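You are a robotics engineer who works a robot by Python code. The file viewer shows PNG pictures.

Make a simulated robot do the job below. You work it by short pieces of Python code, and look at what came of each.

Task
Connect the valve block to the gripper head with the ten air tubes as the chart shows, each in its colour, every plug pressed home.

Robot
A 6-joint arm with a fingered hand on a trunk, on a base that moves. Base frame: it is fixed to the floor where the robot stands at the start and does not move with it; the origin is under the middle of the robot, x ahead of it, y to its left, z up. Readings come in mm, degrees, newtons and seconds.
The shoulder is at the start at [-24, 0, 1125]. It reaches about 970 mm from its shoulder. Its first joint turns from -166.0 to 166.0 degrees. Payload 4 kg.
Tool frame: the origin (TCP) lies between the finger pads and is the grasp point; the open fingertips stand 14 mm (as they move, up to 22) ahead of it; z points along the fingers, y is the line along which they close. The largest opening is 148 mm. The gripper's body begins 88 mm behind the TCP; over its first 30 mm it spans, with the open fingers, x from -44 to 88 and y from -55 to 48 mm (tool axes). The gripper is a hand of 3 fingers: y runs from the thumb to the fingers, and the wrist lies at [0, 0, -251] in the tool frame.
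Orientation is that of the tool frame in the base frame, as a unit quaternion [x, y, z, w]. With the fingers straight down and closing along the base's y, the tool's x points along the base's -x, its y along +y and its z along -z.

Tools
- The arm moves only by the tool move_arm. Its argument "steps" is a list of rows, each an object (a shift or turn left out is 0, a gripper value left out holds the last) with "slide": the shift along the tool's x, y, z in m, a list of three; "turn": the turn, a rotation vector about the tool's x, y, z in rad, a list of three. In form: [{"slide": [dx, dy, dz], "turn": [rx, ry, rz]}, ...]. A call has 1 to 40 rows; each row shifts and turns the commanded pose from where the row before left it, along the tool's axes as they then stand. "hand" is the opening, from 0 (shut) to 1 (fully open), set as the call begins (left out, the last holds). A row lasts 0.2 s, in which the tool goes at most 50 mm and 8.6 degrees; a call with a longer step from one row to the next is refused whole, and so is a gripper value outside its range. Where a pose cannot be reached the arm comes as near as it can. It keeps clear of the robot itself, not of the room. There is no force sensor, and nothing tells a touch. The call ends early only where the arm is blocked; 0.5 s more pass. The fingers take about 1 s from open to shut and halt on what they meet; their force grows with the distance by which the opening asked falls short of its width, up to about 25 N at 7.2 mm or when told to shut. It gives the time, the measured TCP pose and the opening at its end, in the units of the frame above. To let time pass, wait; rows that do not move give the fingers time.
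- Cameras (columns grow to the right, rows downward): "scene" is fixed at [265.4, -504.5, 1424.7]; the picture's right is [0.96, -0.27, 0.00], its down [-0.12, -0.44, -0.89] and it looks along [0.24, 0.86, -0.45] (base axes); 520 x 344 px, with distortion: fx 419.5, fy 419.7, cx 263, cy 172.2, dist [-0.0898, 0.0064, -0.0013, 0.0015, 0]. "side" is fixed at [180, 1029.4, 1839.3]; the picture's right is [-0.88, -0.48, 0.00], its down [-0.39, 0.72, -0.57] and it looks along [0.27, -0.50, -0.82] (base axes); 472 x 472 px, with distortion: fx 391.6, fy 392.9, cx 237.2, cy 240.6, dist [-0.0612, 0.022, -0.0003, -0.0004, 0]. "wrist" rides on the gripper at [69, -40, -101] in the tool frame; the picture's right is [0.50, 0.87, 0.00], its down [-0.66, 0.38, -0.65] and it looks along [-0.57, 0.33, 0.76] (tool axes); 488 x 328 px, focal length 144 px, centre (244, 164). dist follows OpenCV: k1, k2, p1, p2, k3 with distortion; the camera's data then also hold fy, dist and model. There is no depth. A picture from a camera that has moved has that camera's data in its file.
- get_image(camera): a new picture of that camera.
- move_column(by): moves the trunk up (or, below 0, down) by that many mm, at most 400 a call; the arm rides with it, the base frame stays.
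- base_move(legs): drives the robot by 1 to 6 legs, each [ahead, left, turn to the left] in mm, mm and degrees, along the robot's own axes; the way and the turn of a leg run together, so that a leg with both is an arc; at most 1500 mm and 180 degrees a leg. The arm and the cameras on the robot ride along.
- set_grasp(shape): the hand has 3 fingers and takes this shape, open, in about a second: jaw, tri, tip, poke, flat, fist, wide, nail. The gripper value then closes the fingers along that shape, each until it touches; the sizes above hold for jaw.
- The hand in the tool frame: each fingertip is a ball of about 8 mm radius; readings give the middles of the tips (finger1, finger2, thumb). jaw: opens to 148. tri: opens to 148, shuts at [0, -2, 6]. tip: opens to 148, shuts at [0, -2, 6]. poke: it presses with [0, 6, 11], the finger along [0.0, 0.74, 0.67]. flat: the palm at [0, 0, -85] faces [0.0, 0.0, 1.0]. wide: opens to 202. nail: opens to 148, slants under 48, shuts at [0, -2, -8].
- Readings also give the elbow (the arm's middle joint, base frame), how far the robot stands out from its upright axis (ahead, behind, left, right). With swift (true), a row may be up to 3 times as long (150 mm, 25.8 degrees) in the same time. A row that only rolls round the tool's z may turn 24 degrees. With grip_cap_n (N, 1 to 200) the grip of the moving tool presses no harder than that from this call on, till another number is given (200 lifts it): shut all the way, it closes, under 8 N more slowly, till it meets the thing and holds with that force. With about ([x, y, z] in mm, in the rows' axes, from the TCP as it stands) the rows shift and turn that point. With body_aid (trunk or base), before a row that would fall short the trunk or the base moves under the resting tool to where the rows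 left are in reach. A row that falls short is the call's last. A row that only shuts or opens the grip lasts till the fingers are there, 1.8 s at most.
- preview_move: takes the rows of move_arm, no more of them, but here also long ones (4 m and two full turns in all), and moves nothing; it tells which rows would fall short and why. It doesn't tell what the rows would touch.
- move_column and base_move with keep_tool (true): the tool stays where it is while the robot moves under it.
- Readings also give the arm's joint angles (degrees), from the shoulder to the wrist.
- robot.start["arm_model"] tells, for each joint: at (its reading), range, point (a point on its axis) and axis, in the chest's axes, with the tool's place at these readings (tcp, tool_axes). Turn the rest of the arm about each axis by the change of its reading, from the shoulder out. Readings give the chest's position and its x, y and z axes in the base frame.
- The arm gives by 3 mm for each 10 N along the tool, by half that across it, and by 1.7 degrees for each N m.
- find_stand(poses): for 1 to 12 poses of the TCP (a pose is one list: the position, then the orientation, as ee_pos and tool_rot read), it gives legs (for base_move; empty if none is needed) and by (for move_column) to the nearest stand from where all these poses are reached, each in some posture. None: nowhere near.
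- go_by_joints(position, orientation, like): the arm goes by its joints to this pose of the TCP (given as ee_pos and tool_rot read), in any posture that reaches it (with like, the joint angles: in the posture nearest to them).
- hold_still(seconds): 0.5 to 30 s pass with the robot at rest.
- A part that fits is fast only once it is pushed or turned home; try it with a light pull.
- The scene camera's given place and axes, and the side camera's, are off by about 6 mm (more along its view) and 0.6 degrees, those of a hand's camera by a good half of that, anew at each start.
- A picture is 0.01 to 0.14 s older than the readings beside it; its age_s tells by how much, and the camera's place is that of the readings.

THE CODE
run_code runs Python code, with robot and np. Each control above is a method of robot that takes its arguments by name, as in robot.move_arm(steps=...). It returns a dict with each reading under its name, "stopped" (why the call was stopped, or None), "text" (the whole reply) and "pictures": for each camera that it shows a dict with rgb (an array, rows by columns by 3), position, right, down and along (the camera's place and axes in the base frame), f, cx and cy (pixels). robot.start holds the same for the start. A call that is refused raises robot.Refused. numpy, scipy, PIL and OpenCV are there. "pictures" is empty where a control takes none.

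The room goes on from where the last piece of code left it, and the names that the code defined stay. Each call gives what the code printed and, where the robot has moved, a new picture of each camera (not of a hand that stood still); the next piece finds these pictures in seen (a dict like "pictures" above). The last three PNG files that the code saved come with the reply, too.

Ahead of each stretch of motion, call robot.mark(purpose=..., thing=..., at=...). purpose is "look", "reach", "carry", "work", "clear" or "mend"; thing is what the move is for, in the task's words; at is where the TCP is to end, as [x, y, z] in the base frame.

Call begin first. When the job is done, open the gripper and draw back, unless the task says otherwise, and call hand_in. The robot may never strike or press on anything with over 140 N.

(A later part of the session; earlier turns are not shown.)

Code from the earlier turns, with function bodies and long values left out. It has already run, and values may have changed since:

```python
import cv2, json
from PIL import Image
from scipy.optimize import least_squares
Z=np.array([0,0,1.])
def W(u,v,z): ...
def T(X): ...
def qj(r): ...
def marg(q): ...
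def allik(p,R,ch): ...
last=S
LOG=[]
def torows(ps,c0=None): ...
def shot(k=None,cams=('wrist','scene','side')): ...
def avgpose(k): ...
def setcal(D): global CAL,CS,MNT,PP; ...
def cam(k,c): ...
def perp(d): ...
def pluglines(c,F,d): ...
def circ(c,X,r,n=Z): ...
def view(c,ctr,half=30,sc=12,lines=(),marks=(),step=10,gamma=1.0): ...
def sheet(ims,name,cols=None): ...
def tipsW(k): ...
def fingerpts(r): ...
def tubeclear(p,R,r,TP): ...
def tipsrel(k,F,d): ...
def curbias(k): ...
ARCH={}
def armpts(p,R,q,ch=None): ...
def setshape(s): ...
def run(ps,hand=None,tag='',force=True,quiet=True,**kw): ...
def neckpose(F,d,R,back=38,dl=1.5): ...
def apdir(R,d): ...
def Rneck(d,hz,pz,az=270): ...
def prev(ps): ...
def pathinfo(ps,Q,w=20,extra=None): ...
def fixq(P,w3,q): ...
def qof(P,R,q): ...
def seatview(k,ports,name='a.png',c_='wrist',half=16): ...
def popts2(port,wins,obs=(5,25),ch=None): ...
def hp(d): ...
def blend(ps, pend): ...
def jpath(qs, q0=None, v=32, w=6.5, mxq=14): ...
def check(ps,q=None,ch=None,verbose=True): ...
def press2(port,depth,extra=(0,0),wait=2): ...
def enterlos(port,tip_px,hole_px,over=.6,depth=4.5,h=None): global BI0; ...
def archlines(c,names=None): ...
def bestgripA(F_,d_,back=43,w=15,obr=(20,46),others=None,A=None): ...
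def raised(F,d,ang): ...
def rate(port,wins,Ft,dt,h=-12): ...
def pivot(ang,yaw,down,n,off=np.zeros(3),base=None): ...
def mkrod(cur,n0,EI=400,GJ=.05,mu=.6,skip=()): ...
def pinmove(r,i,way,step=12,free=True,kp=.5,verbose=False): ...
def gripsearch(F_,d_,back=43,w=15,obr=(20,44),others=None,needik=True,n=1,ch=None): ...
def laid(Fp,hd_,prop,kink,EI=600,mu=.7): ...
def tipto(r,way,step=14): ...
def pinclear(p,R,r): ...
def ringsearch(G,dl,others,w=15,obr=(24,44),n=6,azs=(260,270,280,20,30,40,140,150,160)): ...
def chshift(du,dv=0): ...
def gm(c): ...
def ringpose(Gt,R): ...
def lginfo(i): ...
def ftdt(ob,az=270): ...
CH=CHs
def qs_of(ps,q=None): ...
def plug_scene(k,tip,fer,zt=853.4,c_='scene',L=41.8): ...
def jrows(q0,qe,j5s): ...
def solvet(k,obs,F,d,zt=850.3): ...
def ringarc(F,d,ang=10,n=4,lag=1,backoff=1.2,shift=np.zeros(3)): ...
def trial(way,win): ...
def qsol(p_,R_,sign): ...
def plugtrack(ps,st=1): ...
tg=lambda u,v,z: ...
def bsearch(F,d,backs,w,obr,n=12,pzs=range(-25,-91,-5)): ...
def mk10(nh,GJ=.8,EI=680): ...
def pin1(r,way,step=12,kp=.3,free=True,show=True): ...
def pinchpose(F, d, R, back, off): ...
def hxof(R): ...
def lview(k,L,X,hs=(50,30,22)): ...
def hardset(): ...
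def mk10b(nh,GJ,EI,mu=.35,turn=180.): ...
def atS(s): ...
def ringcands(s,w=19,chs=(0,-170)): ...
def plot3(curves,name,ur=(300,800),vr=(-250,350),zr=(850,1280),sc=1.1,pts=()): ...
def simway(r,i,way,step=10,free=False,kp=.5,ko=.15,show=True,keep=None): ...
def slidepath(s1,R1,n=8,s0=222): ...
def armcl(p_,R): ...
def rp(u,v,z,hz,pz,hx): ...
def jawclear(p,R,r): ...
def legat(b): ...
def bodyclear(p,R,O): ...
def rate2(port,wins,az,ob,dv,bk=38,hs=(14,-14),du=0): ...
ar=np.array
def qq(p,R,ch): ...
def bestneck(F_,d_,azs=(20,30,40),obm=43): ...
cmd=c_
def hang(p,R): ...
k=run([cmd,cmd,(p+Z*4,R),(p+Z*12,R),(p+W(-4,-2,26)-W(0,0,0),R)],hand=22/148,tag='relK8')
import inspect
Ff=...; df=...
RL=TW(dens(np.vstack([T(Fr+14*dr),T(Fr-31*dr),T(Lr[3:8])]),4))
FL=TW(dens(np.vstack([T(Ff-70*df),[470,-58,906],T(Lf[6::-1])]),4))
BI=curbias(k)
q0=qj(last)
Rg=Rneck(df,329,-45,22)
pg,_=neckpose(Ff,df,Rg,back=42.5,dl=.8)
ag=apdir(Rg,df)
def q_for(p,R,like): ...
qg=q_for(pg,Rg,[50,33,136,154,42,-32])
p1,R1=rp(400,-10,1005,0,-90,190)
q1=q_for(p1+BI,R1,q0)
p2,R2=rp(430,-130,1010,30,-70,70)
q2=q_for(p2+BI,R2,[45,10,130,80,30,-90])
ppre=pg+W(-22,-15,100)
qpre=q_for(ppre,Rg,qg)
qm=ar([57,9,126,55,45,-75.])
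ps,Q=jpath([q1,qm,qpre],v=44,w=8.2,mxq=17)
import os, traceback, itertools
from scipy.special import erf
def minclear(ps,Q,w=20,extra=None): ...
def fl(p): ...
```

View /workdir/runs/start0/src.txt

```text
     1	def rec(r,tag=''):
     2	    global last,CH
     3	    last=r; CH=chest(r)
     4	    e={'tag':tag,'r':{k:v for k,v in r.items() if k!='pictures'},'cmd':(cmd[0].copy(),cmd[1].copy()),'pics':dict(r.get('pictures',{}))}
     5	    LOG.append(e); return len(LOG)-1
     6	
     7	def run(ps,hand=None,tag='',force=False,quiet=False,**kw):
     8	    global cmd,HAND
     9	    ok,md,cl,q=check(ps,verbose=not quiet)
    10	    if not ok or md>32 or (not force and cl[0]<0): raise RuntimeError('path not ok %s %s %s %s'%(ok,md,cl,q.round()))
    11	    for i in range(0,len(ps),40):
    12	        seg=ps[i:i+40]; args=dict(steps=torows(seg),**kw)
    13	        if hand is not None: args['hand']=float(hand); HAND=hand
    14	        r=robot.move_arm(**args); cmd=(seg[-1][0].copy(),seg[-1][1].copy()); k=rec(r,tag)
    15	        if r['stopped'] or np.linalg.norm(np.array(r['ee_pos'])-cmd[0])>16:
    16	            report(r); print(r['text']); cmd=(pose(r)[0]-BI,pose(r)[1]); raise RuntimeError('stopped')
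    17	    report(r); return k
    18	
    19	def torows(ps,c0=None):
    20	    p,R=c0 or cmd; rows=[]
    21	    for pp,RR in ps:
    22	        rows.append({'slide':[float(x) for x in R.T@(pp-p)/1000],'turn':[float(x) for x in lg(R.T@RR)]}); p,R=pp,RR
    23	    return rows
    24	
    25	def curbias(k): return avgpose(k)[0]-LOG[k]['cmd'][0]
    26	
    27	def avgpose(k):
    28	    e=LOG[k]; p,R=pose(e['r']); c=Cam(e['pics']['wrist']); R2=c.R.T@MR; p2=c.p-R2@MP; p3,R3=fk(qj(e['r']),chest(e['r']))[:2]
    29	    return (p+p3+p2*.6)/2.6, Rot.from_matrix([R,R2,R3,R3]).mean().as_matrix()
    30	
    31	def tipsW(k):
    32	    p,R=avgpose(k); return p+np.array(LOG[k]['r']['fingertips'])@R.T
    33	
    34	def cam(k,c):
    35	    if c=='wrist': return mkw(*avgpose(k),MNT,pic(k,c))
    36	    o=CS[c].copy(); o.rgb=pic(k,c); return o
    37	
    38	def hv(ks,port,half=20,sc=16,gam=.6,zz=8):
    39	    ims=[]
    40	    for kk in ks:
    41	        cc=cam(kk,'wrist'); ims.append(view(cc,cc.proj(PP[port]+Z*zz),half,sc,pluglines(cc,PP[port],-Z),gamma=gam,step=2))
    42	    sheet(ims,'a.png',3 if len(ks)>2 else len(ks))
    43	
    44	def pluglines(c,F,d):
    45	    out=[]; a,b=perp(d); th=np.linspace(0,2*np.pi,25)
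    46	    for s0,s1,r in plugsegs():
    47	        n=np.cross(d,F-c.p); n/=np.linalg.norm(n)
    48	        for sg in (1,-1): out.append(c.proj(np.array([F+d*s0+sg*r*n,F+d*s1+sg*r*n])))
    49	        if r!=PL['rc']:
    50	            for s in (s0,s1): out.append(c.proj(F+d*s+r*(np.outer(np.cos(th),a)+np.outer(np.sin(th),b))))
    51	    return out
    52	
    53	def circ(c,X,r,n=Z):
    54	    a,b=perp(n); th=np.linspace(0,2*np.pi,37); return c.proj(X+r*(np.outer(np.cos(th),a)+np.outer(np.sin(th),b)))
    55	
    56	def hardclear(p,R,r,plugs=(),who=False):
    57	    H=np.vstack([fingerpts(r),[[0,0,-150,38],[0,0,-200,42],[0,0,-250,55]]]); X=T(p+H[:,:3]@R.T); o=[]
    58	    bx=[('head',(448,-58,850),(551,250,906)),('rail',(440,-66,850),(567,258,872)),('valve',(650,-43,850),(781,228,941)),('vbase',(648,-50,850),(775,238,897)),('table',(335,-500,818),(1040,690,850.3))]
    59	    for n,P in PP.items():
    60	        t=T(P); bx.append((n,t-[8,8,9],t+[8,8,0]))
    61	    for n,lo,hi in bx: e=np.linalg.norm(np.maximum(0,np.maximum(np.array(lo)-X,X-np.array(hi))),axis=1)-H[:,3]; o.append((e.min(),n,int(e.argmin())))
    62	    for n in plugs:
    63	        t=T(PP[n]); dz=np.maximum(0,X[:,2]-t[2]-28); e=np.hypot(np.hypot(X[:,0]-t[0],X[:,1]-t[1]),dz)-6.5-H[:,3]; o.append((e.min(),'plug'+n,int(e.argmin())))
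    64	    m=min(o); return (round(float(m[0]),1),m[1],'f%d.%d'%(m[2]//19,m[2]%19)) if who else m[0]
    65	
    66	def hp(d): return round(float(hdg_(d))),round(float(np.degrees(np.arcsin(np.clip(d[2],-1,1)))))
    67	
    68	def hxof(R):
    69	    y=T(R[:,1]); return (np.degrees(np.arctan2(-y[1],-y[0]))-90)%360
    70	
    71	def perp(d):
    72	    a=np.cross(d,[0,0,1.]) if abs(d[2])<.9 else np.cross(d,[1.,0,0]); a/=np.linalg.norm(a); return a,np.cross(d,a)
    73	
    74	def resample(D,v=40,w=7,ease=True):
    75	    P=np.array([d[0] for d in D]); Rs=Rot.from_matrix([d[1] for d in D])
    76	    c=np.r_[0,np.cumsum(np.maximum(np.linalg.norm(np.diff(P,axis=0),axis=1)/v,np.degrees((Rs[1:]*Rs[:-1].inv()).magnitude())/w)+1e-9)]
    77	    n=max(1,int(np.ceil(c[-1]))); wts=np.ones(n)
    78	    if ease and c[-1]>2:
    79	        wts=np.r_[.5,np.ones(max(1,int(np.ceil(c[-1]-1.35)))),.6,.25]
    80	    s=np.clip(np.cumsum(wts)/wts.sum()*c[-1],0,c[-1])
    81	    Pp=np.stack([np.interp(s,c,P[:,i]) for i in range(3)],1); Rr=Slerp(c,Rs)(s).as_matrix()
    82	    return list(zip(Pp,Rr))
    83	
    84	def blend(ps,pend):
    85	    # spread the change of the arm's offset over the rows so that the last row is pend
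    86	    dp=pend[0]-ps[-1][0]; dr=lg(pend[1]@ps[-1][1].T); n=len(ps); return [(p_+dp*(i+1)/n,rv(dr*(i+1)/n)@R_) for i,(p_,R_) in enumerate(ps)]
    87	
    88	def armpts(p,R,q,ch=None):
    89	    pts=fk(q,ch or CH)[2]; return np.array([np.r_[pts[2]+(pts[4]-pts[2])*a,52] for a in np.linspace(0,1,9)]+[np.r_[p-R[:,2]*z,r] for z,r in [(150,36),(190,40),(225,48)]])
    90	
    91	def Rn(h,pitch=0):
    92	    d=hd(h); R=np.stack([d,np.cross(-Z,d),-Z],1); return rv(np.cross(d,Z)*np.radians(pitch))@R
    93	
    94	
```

View /workdir/runs/start0/log.txt

```text
     1	299 off7 r23.0 z(345, -90) hx255 [559,89,1261]
     2	300 base r23.0 z(9, -90) hx255 [572,327,1260]
     3	301 nail ! 'wrist'
     4	302 hoverKink9 r23.1 z(267, -90) hx270 [421,576,876]
     5	303 downK9 r16.9 z(238, -90) hx270 [422,576,870]
     6	304 shutK9 r11.2 z(236, -90) hx270 [422,577,869]
     7	305 liftK9 r10.7 z(218, -90) hx270 [420,577,1106]
     8	306 hangK9 r10.7 z(249, -90) hx265 [373,562,1170]
     9	307 carryK9 r10.7 z(299, -90) hx90 [312,-163,1149]
    10	308 layK9 r10.6 z(275, -90) hx90 [528,-158,858]
    11	309 loosenK9 r19.8 z(290, -90) hx90 [527,-158,859]
    12	310 offK9 r19.8 z(171, -60) hx81 [366,-168,942]
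    13	311 jaw r81.2 z(171, -60) hx81 [360,-166,930]
    14	312 hoverNeck9 r19.5 z(171, -58) hx81 [299,-151,860]
    15	313 ontoNeck9 r16.0 z(170, -58) hx82 [294,-148,846]
    16	314 shutNeck9 r6.8 z(171, -58) hx82 [294,-149,841]
    17	315 stroke9a r6.2 z(171, -58) hx81 [308,-155,849]
    18	316 up9 r8.1 z(163, -63) hx82 [311,-150,876]
    19	317 hoverNeck9b r19.7 z(146, -69) hx83 [299,-100,857]
    20	318 ontoNeck9b r16.7 z(146, -69) hx83 [297,-102,841]
    21	319 shutNeck9b r9.7 z(146, -69) hx83 [298,-102,841]
    22	320 carry9a r6.5 z(223, -86) hx56 [369,-161,1010]
    23	321 carry9b r6.1 z(234, -51) hx321 [640,-129,1158]
    24	322 to9 r6.1 z(226, -48) hx313 9 tips[0.6,2.7,70.7] cmd[-3.9,5.9,76.3] b[6.2,-1.4,-5.8]
    25	323 align9 r6.1 z(227, -43) hx312 9 tips[-0.0,3.0,62.1] cmd[-4.3,6.3,66.3] b[6.0,-1.5,-4.6]
    26	324 in9 r5.8 z(227, -43) hx312 9 tips[-0.5,2.7,55.0] cmd[-4.2,5.6,56.9] b[5.9,-0.8,-2.8]
    27	325 rim9 r5.3 z(227, -43) hx312 9 tips[-3.2,0.7,54.1] cmd[-7.0,3.4,54.8] b[6.3,-0.3,-2.2]
    28	326 rim9b r6.2 z(226, -43) hx312 9 tips[-4.9,1.5,58.2] cmd[-9.0,4.4,62.3] b[6.5,-1.0,-4.8]
    29	327 in9b r6.2 z(226, -43) hx312 9 tips[-5.0,1.0,51.1] cmd[-9.0,4.4,53.3] b[6.3,-1.5,-2.9]
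    30	328 push9 r5.9 z(227, -42) hx312 9 tips[1.2,2.4,46.4] cmd[-2.7,5.6,45.3] b[6.2,-1.3,-0.6]
    31	329 push9b r6.2 z(227, -43) hx311 9 tips[0.8,2.5,39.3] cmd[-2.7,5.0,34.8] b[6.2,0.1,1.8]
    32	330 push9c r5.9 z(227, -42) hx311 9 tips[-0.1,2.5,39.1] cmd[-2.7,5.0,30.8] b[6.3,0.8,4.4]
    33	331 pull9 r5.4 z(227, -43) hx312 9 tips[2.9,3.1,44.9] cmd[-2.7,5.0,48.7] b[7.4,-0.4,-5.3]
    34	332 open9 r20.7 z(227, -43) hx311 9 tips[4.9,4.2,42.1] cmd[-2.7,5.0,46.7] b[7.5,-1.2,-4.9]
    35	333 off9 r20.5 z(221, -80) hx45 [570,-176,1094]
    36	334 nail ! 'wrist'
    37	335 hoverD r19.9 z(220, -90) hx93 [380,-194,880]
    38	336 downN r20.5 z(229, -90) hx93 [384,-193,857]
    39	337 shutN r15.0 z(250, -90) hx93 [384,-194,857]
    40	338 liftN r15.2 z(233, -90) hx93 [384,-193,872]
    41	339 relayD r13.3 z(102, -48) hx154 [596,-173,878]
    42	340 relayD2 r13.4 z(228, -70) hx358 [334,37,1071]
    43	341 relayD3 r13.2 z(245, -63) hx347 [373,108,877]
    44	342 relD r20.7 z(174, -68) hx23 [389,84,992]
    45	343 jaw ! 'wrist'
    46	344 hoverD2 r18.6 z(103, -52) hx80 [381,81,892]
    47	345 ontoNeckD r16.3 z(103, -52) hx80 [383,90,876]
    48	346 shutNeckD r8.8 z(103, -52) hx80 [385,90,875]
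    49	347 ringD r12.8 z(104, -54) hx70 [377,94,884]
    50	348 ringD2 r12.8 z(118, -51) hx82 [380,94,883]
    51	349 shutNeckD2 r7.7 z(118, -51) hx82 [380,95,881]
    52	350 ringD3 r15.3 z(115, -50) hx81 [381,93,875]
    53	351 shutNeckD3 r9.6 z(115, -50) hx81 [381,93,876]
    54	352 carryD1 r11.0 z(286, -80) hx19 [471,182,1093]
    55	353 carryD2 r10.6 z(249, -51) hx351 D tips[2.4,0.5,71.3] cmd[-4.8,2.3,74.9] b[7.6,-1.1,-3.8]
    56	354 alignD r10.6 z(255, -53) hx346 D tips[0.5,2.6,57.0] cmd[-7.0,2.5,61.4] b[8.0,0.7,-4.5]
    57	355 inD r11.1 z(255, -53) hx346 D tips[0.3,-0.1,52.0] cmd[-6.4,1.1,55.3] b[7.5,-0.1,-3.8]
    58	356 pushD r10.1 z(255, -53) hx346 D tips[-0.4,1.3,41.4] cmd[-6.7,1.3,42.3] b[6.9,2.1,-2.7]
    59	357 pushD r9.8 z(256, -53) hx346 D tips[1.0,2.1,35.5] cmd[-6.2,-0.0,31.3] b[7.3,5.1,0.5]
    60	358 steepD r11.6 z(255, -70) hx346 D tips[-0.5,0.1,46.9] cmd[-8.0,-1.0,51.0] b[7.5,0.7,-4.1]
    61	359 shutD r7.8 z(256, -70) hx346 D tips[-0.9,0.0,44.7] cmd[-8.0,-1.0,46.0] b[7.3,2.5,-1.5]
    62	360 pushD r7.3 z(256, -70) hx346 D tips[0.6,-0.2,36.4] cmd[-7.9,-0.5,32.0] b[8.7,3.2,3.2]
    63	361 pushD r7.5 z(256, -70) hx346 D tips[-1.2,-0.1,35.9] cmd[-7.9,-0.6,29.5] b[8.2,3.3,5.1]
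    64	362 pullD r7.1 z(256, -70) hx346 D tips[-0.4,-0.7,41.8] cmd[-8.0,-0.5,44.2] b[7.6,0.7,-2.9]
    65	363 pullD2 r7.0 z(255, -70) hx346 D tips[0.1,-0.1,43.7] cmd[-8.0,-0.5,48.7] b[8.1,0.9,-5.5]
    66	364 relD2 r20.6 z(238, -85) hx20 [553,329,1069]
    67	365 nail ! 'wrist'
    68	366 hoverK6 r18.7 z(261, -90) hx187 [495,639,879]
    69	367 downK6 r18.7 z(281, -90) hx187 [489,640,858]
    70	368 shutK6 r10.4 z(36, -90) hx187 [490,641,858]
    71	369 liftK6 r9.5 z(352, -90) hx187 [476,599,1184]
    72	370 carryK6 r10.1 z(75, -90) hx336 [554,375,1156]
    73	371 layK6 r9.4 z(239, -72) hx330 [428,134,930]
    74	372 relK6 r19.3 z(236, -88) hx340 [489,288,1048]
    75	373 jaw ! 'wrist'
    76	374 toB1 r25.1 z(31, -84) hx342 [505,322,979]
    77	375 hoverB r18.1 z(31, -52) hx358 [510,334,899]
    78	376 ontoNeckB r15.8 z(31, -52) hx358 [522,334,871]
    79	377 ringB r10.5 z(35, -52) hx358 [523,337,881]
    80	378 gripB r9.6 z(35, -52) hx358 [528,343,898]
    81	379 liftB r9.1 z(35, -52) hx358 [534,329,964]
    82	380 overB r8.8 z(114, -85) hx337 B tips[-1.2,-0.3,73.3] cmd[-8.6,-1.1,76.4] b[7.0,-0.5,-4.6]
    83	381 alignB r8.8 z(127, -83) hx337 B tips[-0.4,0.8,60.1] cmd[-7.4,-0.6,62.7] b[6.6,0.2,-4.2]
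    84	382 inB r8.8 z(127, -83) hx337 B tips[0.2,0.7,52.9] cmd[-7.4,-1.2,54.5] b[7.3,0.7,-3.1]
    85	383 pushB r9.1 z(126, -83) hx337 B tips[0.5,-0.3,40.8] cmd[-7.6,-1.6,39.5] b[8.1,0.4,-0.8]
    86	384 pushB2 r9.1 z(124, -83) hx337 B tips[1.9,0.3,37.5] cmd[-7.5,-1.6,30.5] b[9.4,1.0,4.8]
    87	385 pullB r9.4 z(127, -83) hx337 B tips[0.1,0.1,43.5] cmd[-7.6,-1.6,46.5] b[7.5,0.8,-4.6]
    88	386 pullB2 r9.0 z(127, -83) hx337 B tips[0.2,-0.2,44.8] cmd[-7.6,-1.6,48.7] b[7.6,0.9,-5.6]
    89	387 offB r23.4 z(127, -83) hx337 [555,286,1003]
    90	388 hover6 r18.1 z(350, -51) hx349 [497,290,900]
    91	389 onto6 r16.2 z(350, -51) hx349 [506,282,880]
    92	390 onto6b r14.4 z(350, -51) hx349 [517,277,881]
    93	391 ring6 r10.0 z(352, -51) hx340 [526,288,886]
    94	392 carry6a r10.0 z(29, -61) hx331 [560,305,954]
    95	393 carry6b r10.0 z(244, -90) hx312 [753,255,1061]
    96	394 carry6c r10.0 z(132, -82) hx321 6 tips[2.1,2.8,79.6] cmd[-9.2,3.0,84.3] b[9.8,-0.2,-6.2]
    97	395 align6 r10.0 z(129, -81) hx321 6 tips[-0.3,-0.3,69.5] cmd[-11.1,0.0,73.2] b[9.3,-0.4,-5.3]
    98	396 in6 r10.0 z(128, -81) hx321 6 tips[0.5,-0.7,62.2] cmd[-10.7,0.0,64.1] b[9.8,-0.8,-3.5]
    99	397 push6 r10.0 z(128, -81) hx321 6 tips[-1.1,-0.2,55.9] cmd[-11.0,0.5,55.1] b[8.5,-0.7,-0.7]
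   100	398 slide6 r13.3 z(129, -81) hx321 6 tips[-2.1,-2.0,47.2] cmd[-10.5,0.4,51.6] b[8.7,-2.1,-4.5]
   101	399 push6b r9.4 z(128, -81) hx321 6 tips[-1.1,-0.3,38.9] cmd[-8.9,2.2,38.6] b[8.2,-1.2,1.3]
   102	400 push6 r9.4 z(127, -81) hx321 6 tips[-0.8,-0.2,37.6] cmd[-8.3,2.3,34.6] b[8.0,-1.3,4.0]
   103	401 pull6 r9.4 z(129, -81) hx321 6 tips[0.4,1.2,44.2] cmd[-8.4,2.3,52.1] b[9.3,-0.4,-6.1]
   104	402 pull6b r9.4 z(129, -81) hx321 6 tips[0.6,1.3,44.7] cmd[-8.4,2.3,53.7] b[9.5,-0.3,-7.2]
   105	403 off6 r22.6 z(202, -86) hx305 [782,146,1118]
   106	404 nail ! 'wrist'
   107	405 hoverK3 r18.9 z(265, -90) hx158 [518,638,882]
   108	406 downK3 r18.4 z(246, -90) hx158 [520,636,858]
   109	407 shutK3 r10.9 z(321, -90) hx158 [522,638,857]
   110	408 liftK3 r10.6 z(242, -90) hx158 [482,540,1186]
   111	409 carryK3 r10.2 z(121, -90) hx334 [557,371,1159]
   112	410 layK3 r10.4 z(239, -72) hx331 [430,136,930]
   113	411 relK3 r19.0 z(30, -86) hx341 [487,311,1024]
   114	412 jaw r80.7 z(31, -86) hx341 [489,311,1009]
   115	413 ontoNeckA r16.0 z(31, -52) hx359 [523,334,877]
   116	414 edgeA r16.0 z(31, -52) hx359 [525,337,876]
   117	415 ringA r10.0 z(35, -52) hx3 [525,340,881]
   118	416 overA r9.7 z(131, -83) hx341 A tips[0.7,-0.4,75.7] cmd[-8.9,-0.8,78.2] b[9.0,-0.9,-4.2]
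   119	417 alignA r9.7 z(260, -70) hx340 A tips[-0.6,4.5,62.7] cmd[-10.4,3.0,66.2] b[9.2,-0.4,-4.4]
   120	418 inA r9.7 z(260, -70) hx340 A tips[-0.7,2.2,54.7] cmd[-10.5,0.9,56.8] b[9.3,-0.6,-3.0]
   121	419 pushA r9.8 z(260, -70) hx340 A tips[-0.7,0.9,44.0] cmd[-9.8,0.3,42.8] b[8.9,-0.0,-0.2]
   122	420 pressA r9.6 z(260, -70) hx340 A tips[-0.6,1.3,37.3] cmd[-9.2,0.3,31.8] b[8.6,0.6,3.5]
   123	421 pressA2 r9.6 z(260, -70) hx340 A tips[0.0,1.2,37.2] cmd[-9.2,0.2,30.0] b[9.2,0.5,5.1]
   124	422 pullA r9.8 z(260, -70) hx340 A tips[1.2,-0.9,44.8] cmd[-9.2,0.3,48.5] b[10.0,-1.8,-4.3]
   125	423 pullA2 r9.8 z(259, -70) hx340 A tips[2.0,0.8,46.6] cmd[-9.2,0.3,51.7] b[10.8,-1.1,-5.8]
   126	424 offA r21.3 z(260, -84) hx348 [499,304,999]
   127	425 hover3 r17.2 z(51, -77) hx354 [516,290,909]
   128	426 onto3 r16.0 z(52, -77) hx354 [518,287,889]
   129	427 ring3 r10.5 z(54, -77) hx354 [519,295,899]
   130	428 carry3a r9.9 z(240, -63) hx325 [636,276,1047]
   131	429 carry3b r9.8 z(250, -66) hx341 3 tips[-1.2,1.1,69.3] cmd[-11.7,1.6,74.2] b[10.3,-1.7,-5.5]
   132	430 align3 r9.8 z(248, -67) hx341 3 tips[-0.6,1.9,60.4] cmd[-10.3,2.2,64.5] b[9.5,-1.4,-4.8]
   133	431 in3 r9.8 z(249, -67) hx341 3 tips[-0.9,3.3,54.4] cmd[-9.8,2.7,56.3] b[8.8,-0.2,-2.7]
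   134	432 in3b r9.5 z(249, -67) hx341 3 tips[-0.0,0.6,53.8] cmd[-9.8,1.0,53.3] b[9.4,-1.0,-0.2]
   135	433 up3 r9.8 z(248, -67) hx341 3 tips[-0.7,1.1,59.7] cmd[-9.8,1.0,63.8] b[9.1,-0.6,-4.8]
   136	434 up3b r9.0 z(248, -67) hx341 3 tips[-1.3,3.1,68.5] cmd[-9.8,2.5,72.8] b[9.0,-0.8,-4.8]
   137	435 align3b r9.1 z(257, -73) hx355 3 tips[0.2,1.5,62.0] cmd[-9.0,1.1,65.5] b[9.1,0.1,-4.1]
   138	436 in3 r9.6 z(257, -73) hx355 3 tips[-2.4,-3.2,55.5] cmd[-11.0,-1.4,56.8] b[8.8,-0.8,-1.4]
   139	437 up3c r10.1 z(257, -73) hx355 3 tips[-2.6,-3.1,57.6] cmd[-11.0,-1.4,62.6] b[8.6,-0.6,-4.8]
   140	438 firm3 r8.6 z(257, -73) hx355 3 tips[-1.2,-0.5,63.4] cmd[-9.7,0.1,67.6] b[8.8,-1.2,-4.1]
   141	439 align3 r8.6 z(256, -73) hx355 3 tips[0.2,1.1,59.3] cmd[-8.8,2.1,63.7] b[9.4,-1.7,-4.4]
   142	440 in3 r8.6 z(254, -72) hx356 3 tips[-1.8,1.8,54.3] cmd[-9.3,2.5,57.2] b[7.8,-1.3,-2.8]
   143	441 push3 r8.6 z(255, -72) hx355 3 tips[-0.2,-1.0,47.5] cmd[-7.7,1.6,47.2] b[8.2,-1.8,-0.2]
   144	442 press3 r8.1 z(255, -72) hx355 3 tips[1.2,0.2,40.1] cmd[-7.3,2.7,33.2] b[9.2,-1.4,5.1]
   145	443 pull3 r8.4 z(254, -72) hx356 3 tips[0.6,1.4,44.6] cmd[-7.4,2.8,49.7] b[8.9,-1.4,-6.0]
   146	444 off3 r19.9 z(259, -86) hx10 [669,334,1023]
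   147	445 nail ! 'wrist'
   148	446 hover1C r22.2 z(206, -90) hx27 [728,292,882]
   149	447 downN r18.2 z(254, -90) hx27 [729,293,857]
   150	448 shutN r11.2 z(336, -90) hx27 [732,292,857]
[300 lines total]
```

View /workdir/runs/start0/log.txt

```text
   150	448 shutN r11.2 z(336, -90) hx27 [732,292,857]
   151	449 shift1C r10.3 z(219, -90) hx27 [731,346,868]
   152	450 release r18.3 z(211, -90) hx27 [730,347,863]
   153	451 hoverK r18.7 z(59, -90) hx356 [707,285,882]
   154	452 downN r18.7 z(33, -90) hx356 [707,289,857]
   155	453 shutN r11.1 z(29, -90) hx356 [708,288,857]
   156	454 liftK r10.7 z(10, -82) hx356 [681,400,1108]
   157	455 toStage r10.7 z(337, -90) hx352 [461,346,1168]
   158	456 stage1 r10.7 z(261, -79) hx352 [432,149,1017]
   159	457 stage2 r10.7 z(269, -76) hx358 [438,90,934]
   160	458 release r17.9 z(269, -76) hx358 [438,90,934]
   161	459 toplug r17.9 z(71, -84) hx354 [438,346,999]
   162	460 jaw ! 'wrist'
   163	461 hoverneck r15.3 z(83, -74) hx356 [468,305,911]
   164	462 downneck r15.3 z(84, -74) hx356 [468,303,885]
   165	463 ring r9.3 z(83, -74) hx356 [469,311,894]
   166	464 firm r8.6 z(83, -74) hx356 [469,311,895]
   167	465 carryC r9.8 z(226, -79) hx315 [418,170,987]
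   168	466 overC r9.8 z(290, -55) hx26 C tips[2.7,-1.5,74.8] cmd[-6.5,-0.6,79.5] b[9.5,-1.3,-4.8]
   169	467 alignC r9.8 z(286, -54) hx28 C tips[-0.9,1.0,62.5] cmd[-9.8,2.0,67.2] b[9.2,-1.4,-4.8]
   170	468 inC r9.4 z(286, -54) hx28 C tips[-0.7,1.4,55.0] cmd[-10.0,2.0,59.2] b[9.3,-0.7,-4.4]
   171	469 pivotC r9.6 z(292, -74) hx32 C tips[-0.4,0.3,49.2] cmd[-9.7,1.5,52.2] b[9.5,-0.4,-3.8]
   172	470 pushC r9.0 z(292, -74) hx32 C tips[-1.3,-1.8,44.4] cmd[-9.5,1.3,43.2] b[8.6,-1.2,-0.5]
   173	471 pressC r7.6 z(292, -74) hx32 C tips[-1.9,-2.0,39.4] cmd[-9.4,1.3,32.2] b[8.2,-0.0,4.8]
   174	472 pressC r7.3 z(293, -74) hx32 C tips[-1.2,-1.1,39.5] cmd[-9.4,1.3,29.7] b[8.7,0.8,7.1]
   175	473 pullC r7.4 z(291, -74) hx32 C tips[-1.8,-1.4,44.7] cmd[-9.5,1.3,47.7] b[8.7,-0.5,-4.5]
   176	474 pullC r7.5 z(291, -74) hx32 C tips[-0.9,-1.2,45.6] cmd[-9.5,1.3,51.2] b[9.3,-0.6,-6.7]
   177	475 openC r21.0 z(292, -74) hx32 C tips[-0.3,1.6,44.3] cmd[-9.5,1.3,48.7] b[8.8,0.1,-4.4]
   178	476 awayC r21.0 z(270, -76) hx10 [410,176,1020]
   179	477 base r21.0 z(269, -76) hx10 [323,87,1020]
   180	478 base r21.0 z(270, -76) hx10 [343,247,1020]
   181	479 hoverleg r16.7 z(58, -43) hx37 [394,124,915]
   182	480 downleg r16.7 z(58, -43) hx37 [410,131,888]
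   183	481 ringleg r10.1 z(58, -43) hx37 [409,130,889]
   184	482 swingout r10.0 z(80, -43) hx59 [376,107,894]
   185	483 offleg r17.2 z(80, -43) hx59 [374,92,913]
   186	484 hoverleg r15.9 z(79, -40) hx60 [405,128,897]
   187	485 downleg r15.9 z(79, -40) hx60 [413,137,879]
   188	486 ringleg r11.9 z(79, -40) hx60 [401,145,886]
   189	487 firmleg r8.7 z(79, -40) hx60 [397,145,891]
   190	488 carry1a r9.0 z(201, -80) hx314 [572,343,1065]
   191	489 carry1b r9.0 z(211, -73) hx295 [684,200,1041]
   192	490 align1 r9.0 z(225, -74) hx294 1 tips[0.3,1.7,80.2] cmd[-8.2,0.3,83.6] b[8.0,0.8,-5.3]
   193	491 in1 r9.0 z(225, -74) hx294 1 tips[0.2,0.8,72.0] cmd[-8.5,-0.5,74.1] b[8.2,0.8,-4.1]
   194	492 in1b r9.0 z(226, -74) hx294 1 tips[0.1,1.7,69.1] cmd[-8.5,-0.5,70.1] b[8.1,1.7,-3.0]
   195	493 slide1 r13.6 z(225, -74) hx294 1 tips[-1.8,-0.8,44.2] cmd[-8.6,-1.7,48.1] b[6.9,1.0,-4.2]
   196	494 centre1 r13.5 z(225, -74) hx294 1 tips[-6.1,-1.7,49.5] cmd[-12.6,-2.3,54.1] b[6.7,0.9,-4.8]
   197	495 ring1 r9.3 z(225, -74) hx294 1 tips[0.1,0.9,45.6] cmd[-7.6,-1.3,51.6] b[7.6,2.1,-6.3]
   198	496 reopen1 r16.3 z(226, -84) hx295 1 tips[-8.9,-3.4,40.8] cmd[-17.9,-5.0,46.1] b[9.0,1.6,-5.5]
   199	497 hoverneck1 r15.7 z(318, -50) hx49 [637,222,998]
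   200	498 downneck r15.7 z(318, -50) hx49 [642,209,975]
   201	499 ring r9.8 z(318, -50) hx49 1 tips[-40.7,13.8,31.8] cmd[-44.6,12.0,33.6] b[5.3,1.9,-2.8]
   202	500 backoff r10.0 z(318, -50) hx49 [641,216,997]
   203	501 firm r9.3 z(318, -50) hx49 [640,216,997]
   204	502 over1 r9.5 z(229, -70) hx73 1 tips[-1.1,-0.1,68.4] cmd[-8.4,-1.7,70.5] b[7.6,1.1,-3.4]
   205	503 lock r9.5 z(229, -70) hx73 1 tips[-1.0,-0.1,68.4] cmd[-8.4,-1.7,70.5] b[7.7,1.0,-3.5]
   206	504 align1 r9.5 z(227, -68) hx88 1 tips[-4.8,2.0,59.7] cmd[-11.7,0.1,62.0] b[7.2,1.5,-3.7]
   207	505 in1 r9.0 z(227, -68) hx88 1 tips[-2.2,0.7,52.8] cmd[-11.5,0.2,54.7] b[9.0,1.3,-3.2]
   208	506 push1 r9.3 z(227, -68) hx88 1 tips[-2.5,0.7,48.1] cmd[-10.2,-0.2,46.8] b[7.7,1.7,-0.6]
   209	507 piv1 r9.3 z(227, -77) hx90 1 tips[0.1,0.1,43.1] cmd[-7.4,-0.5,41.7] b[7.7,1.6,-0.5]
   210	508 press1 r9.4 z(228, -77) hx90 1 tips[0.8,-0.1,39.8] cmd[-7.3,-0.5,31.7] b[8.1,1.4,6.2]
   211	509 press1 r9.4 z(228, -77) hx90 1 tips[1.0,-0.1,39.8] cmd[-7.3,-0.5,29.5] b[8.2,1.4,8.4]
   212	510 pull1 r9.1 z(227, -77) hx90 1 tips[-0.2,-0.2,44.5] cmd[-7.4,-0.5,46.0] b[7.4,1.2,-3.0]
   213	511 pull1 r8.9 z(226, -77) hx90 1 tips[-0.2,-0.0,46.4] cmd[-7.4,-0.5,50.5] b[8.0,1.5,-5.5]
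   214	512 off1 r20.8 z(230, -87) hx108 [721,350,1024]
   215	513 base r20.8 z(229, -87) hx107 [792,459,1023]
   216	514 nail ! 'wrist'
   217	515 hoverK10 r25.4 z(91, -90) hx115 [803,476,881]
   218	516 downN r19.5 z(0, -90) hx115 [806,478,858]
   219	517 shutN r10.1 z(16, -90) hx115 [807,478,857]
   220	518 liftK10 r10.5 z(241, -90) hx130 [541,442,1190]
   221	519 carryK10 r10.5 z(355, -90) hx206 [546,-176,1166]
   222	520 layK10 r10.3 z(121, -83) hx208 [433,53,932]
   223	521 layK10b r10.3 z(121, -83) hx208 [444,73,934]
   224	522 relK10 r17.2 z(278, -70) hx205 [400,-135,956]
   225	523 jaw r80.7 z(278, -70) hx205 [401,-140,943]
   226	524 hoverNeckG r19.2 z(307, -52) hx209 [470,-147,897]
   227	525 ontoNeckG r15.6 z(307, -52) hx210 [477,-149,870]
   228	526 easeG r16.2 z(307, -52) hx209 [481,-145,877]
   229	527 ontoNeckG2 r16.1 z(307, -52) hx209 [485,-148,870]
   230	528 ringG r9.0 z(307, -52) hx210 [483,-150,882]
   231	529 carryGa r8.7 z(30, -73) hx158 [457,-55,987]
   232	530 overG r8.7 z(48, -63) hx146 G tips[0.4,-0.6,75.9] cmd[-5.8,-0.8,76.1] b[7.8,1.8,-1.8]
   233	531 sweepG r8.7 z(48, -63) hx146 G tips[-2.1,-0.1,61.8] cmd[-8.4,0.4,64.3] b[7.8,1.1,-4.0]
   234	532 inG r8.7 z(48, -63) hx146 G tips[-1.9,-0.7,56.7] cmd[-7.6,0.5,57.0] b[7.3,0.4,-2.0]
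   235	533 rimG r8.7 z(48, -63) hx146 G tips[-1.0,2.6,55.5] cmd[-7.4,2.9,57.0] b[8.0,1.3,-3.2]
   236	534 pushG r8.3 z(48, -63) hx146 G tips[-0.1,-0.2,46.9] cmd[-6.7,1.1,46.0] b[7.7,-0.2,-1.1]
   237	535 pivG r8.0 z(48, -70) hx146 G tips[0.7,0.1,45.0] cmd[-6.8,1.3,38.0] b[8.2,-0.7,3.6]
   238	536 outG r8.4 z(48, -70) hx146 G tips[0.5,1.8,57.0] cmd[-6.8,1.3,60.0] b[8.4,0.8,-3.8]
   239	537 besideG r8.2 z(48, -70) hx146 J tips[-3.4,22.2,65.3] cmd[-10.9,22.3,68.0] b[8.8,0.6,-3.8]
   240	538 sweepG2 r8.4 z(48, -64) hx135 G tips[-0.5,-0.4,64.5] cmd[-7.0,-1.7,67.0] b[7.8,1.9,-3.6]
   241	539 inG r8.4 z(48, -64) hx135 G tips[-0.2,-1.7,55.2] cmd[-6.3,-2.2,56.3] b[7.4,1.1,-2.2]
   242	540 pushG r7.9 z(48, -64) hx135 G tips[0.8,-1.4,45.2] cmd[-6.2,-1.2,43.3] b[8.2,-0.0,0.2]
   243	541 pivG2 r7.9 z(47, -70) hx135 G tips[0.8,-0.8,40.4] cmd[-6.7,0.6,36.2] b[8.6,-1.4,2.3]
   244	542 pressG r7.8 z(47, -71) hx135 G tips[2.2,-0.6,40.0] cmd[-6.7,1.0,31.2] b[8.8,-2.3,6.0]
   245	543 pullG r7.6 z(48, -71) hx135 G tips[1.1,-0.3,46.0] cmd[-7.2,-1.5,48.2] b[8.6,1.1,-3.8]
   246	544 pullG r7.6 z(48, -71) hx135 G tips[0.6,-0.1,46.5] cmd[-7.2,-1.5,51.2] b[8.5,1.2,-5.9]
   247	545 offG r20.0 z(48, -71) hx135 [445,-54,978]
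   248	546 hoverX10 r24.4 z(115, -80) hx175 [535,-90,926]
   249	547 downX10 r24.4 z(115, -80) hx175 [534,-85,902]
   250	548 shutX10 r7.4 z(115, -80) hx175 [535,-85,905]
   251	549 hoverLoop r17.6 z(87, -82) hx14 [428,205,1008]
   252	550 ontoLoop r17.6 z(87, -82) hx14 [432,203,978]
   253	551 slideG r17.6 z(277, -41) hx18 [441,199,938]
   254	552 ringG2 r11.5 z(277, -41) hx18 [442,200,939]
   255	553 liftG1 r9.3 z(282, -88) hx15 [416,134,1130]
   256	554 liftG2 r9.2 z(130, -59) hx40 [413,104,1157]
   257	555 frontG r9.2 z(178, -60) hx90 [367,25,1161]
   258	556 rightG r9.2 z(221, -65) hx157 [463,-121,1131]
   259	557 layG r8.5 z(215, -68) hx172 [597,-116,1040]
   260	558 relG r23.1 z(216, -68) hx172 [598,-114,1049]
   261	559 toNeck10 r19.6 z(192, -74) hx115 [477,-136,958]
   262	560 backG r19.4 z(213, -78) hx159 [639,-104,1035]
   263	561 toNeck10b r19.4 z(220, -75) hx139 [481,-128,963]
   264	562 freeLoop r19.4 z(201, -88) hx165 [504,-216,959]
   265	563 hoverLeg10 r15.9 z(342, -77) hx324 [431,-53,925]
   266	564 ontoLeg10 r15.9 z(341, -77) hx333 [437,-41,906]
   267	565 ringLeg10 r9.3 z(341, -77) hx333 [435,-49,920]
   268	566 carry10a r8.8 z(260, -61) hx97 [693,-105,1065]
   269	567 back10 r9.0 z(331, -76) hx338 [439,-98,914]
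   270	568 open10t r17.0 z(331, -76) hx338 [440,-99,912]
   271	569 base r17.0 z(332, -76) hx338 [442,-100,912]
   272	570 ontoNeck10 r17.0 z(330, -76) hx315 [448,-113,889]
   273	571 ontoNeck10b r14.7 z(330, -76) hx315 [449,-107,884]
   274	572 ring10 r10.4 z(330, -76) hx315 [447,-112,893]
   275	573 carry10b r9.0 z(222, -60) hx78 [726,-52,1027]
   276	574 hover10 r9.0 z(218, -58) hx78 10 tips[-0.6,0.2,65.2] cmd[-6.7,1.4,66.6] b[5.6,-0.4,-3.1]
   277	575 align10 r9.0 z(218, -61) hx79 10 tips[-1.2,-0.8,61.5] cmd[-7.9,0.1,63.4] b[6.3,-0.1,-3.6]
   278	576 in10 r9.0 z(218, -61) hx79 10 tips[-0.4,0.1,57.6] cmd[-8.3,-0.1,55.7] b[7.5,0.9,0.2]
   279	577 re10 r9.1 z(218, -61) hx79 10 tips[-1.0,-2.5,58.6] cmd[-9.1,-1.5,61.2] b[8.0,0.0,-4.1]
   280	578 in10b r9.1 z(218, -61) hx79 10 tips[-2.7,-1.4,55.7] cmd[-9.9,-1.1,55.7] b[7.1,0.8,-1.5]
   281	579 push10 r9.2 z(218, -60) hx79 10 tips[-0.9,-0.5,49.0] cmd[-8.7,-1.1,46.7] b[7.6,1.5,0.3]
   282	580 pivot10 r7.2 z(219, -70) hx81 10 tips[-1.2,0.3,45.4] cmd[-7.8,0.1,39.6] b[7.0,1.2,2.9]
   283	581 press10 r7.4 z(219, -70) hx81 10 tips[-0.8,0.4,39.8] cmd[-7.8,0.1,30.1] b[7.4,1.8,5.9]
   284	582 press10 r6.9 z(219, -70) hx81 10 tips[-0.2,1.1,39.5] cmd[-7.8,0.1,27.5] b[8.7,2.0,8.2]
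   285	583 pull10 r6.9 z(218, -70) hx81 10 tips[0.0,1.1,44.2] cmd[-7.8,0.1,43.5] b[7.7,1.9,-1.9]
   286	584 pull10b r7.3 z(218, -70) hx81 10 tips[-0.4,0.1,46.1] cmd[-7.8,0.2,48.0] b[7.5,1.2,-4.2]
   287	585 pull10c r7.1 z(218, -70) hx81 10 tips[-0.4,-0.2,47.6] cmd[-7.8,0.2,51.2] b[7.5,0.6,-5.8]
   288	586 open10 r21.1 z(218, -70) hx81 10 tips[-0.8,0.3,45.4] cmd[-7.8,0.2,47.7] b[7.4,0.2,-2.3]
   289	587 clear10 r19.9 z(223, -78) hx80 [758,-27,1103]
   290	588 base r19.9 z(222, -78) hx80 [763,78,1102]
   291	589 nail r81.1 z(223, -78) hx80 [763,80,1103]
   292	590 hoverK8 r18.9 z(251, -90) hx307 [787,360,880]
   293	591 downN8 r19.2 z(273, -90) hx307 [789,360,858]
   294	592 shutN8 r10.0 z(298, -90) hx307 [788,361,858]
   295	593 liftK8 r10.3 z(282, -90) hx350 [611,415,1199]
   296	594 carryK8 r10.1 z(296, -90) hx205 [579,-151,1157]
   297	595 layK8 r10.2 z(294, -90) hx212 [430,61,993]
   298	596 layK8b r10.2 z(224, -90) hx212 [440,69,963]
   299	597 relK8 r19.2 z(331, -90) hx212 [437,66,991]
[300 lines total]
```

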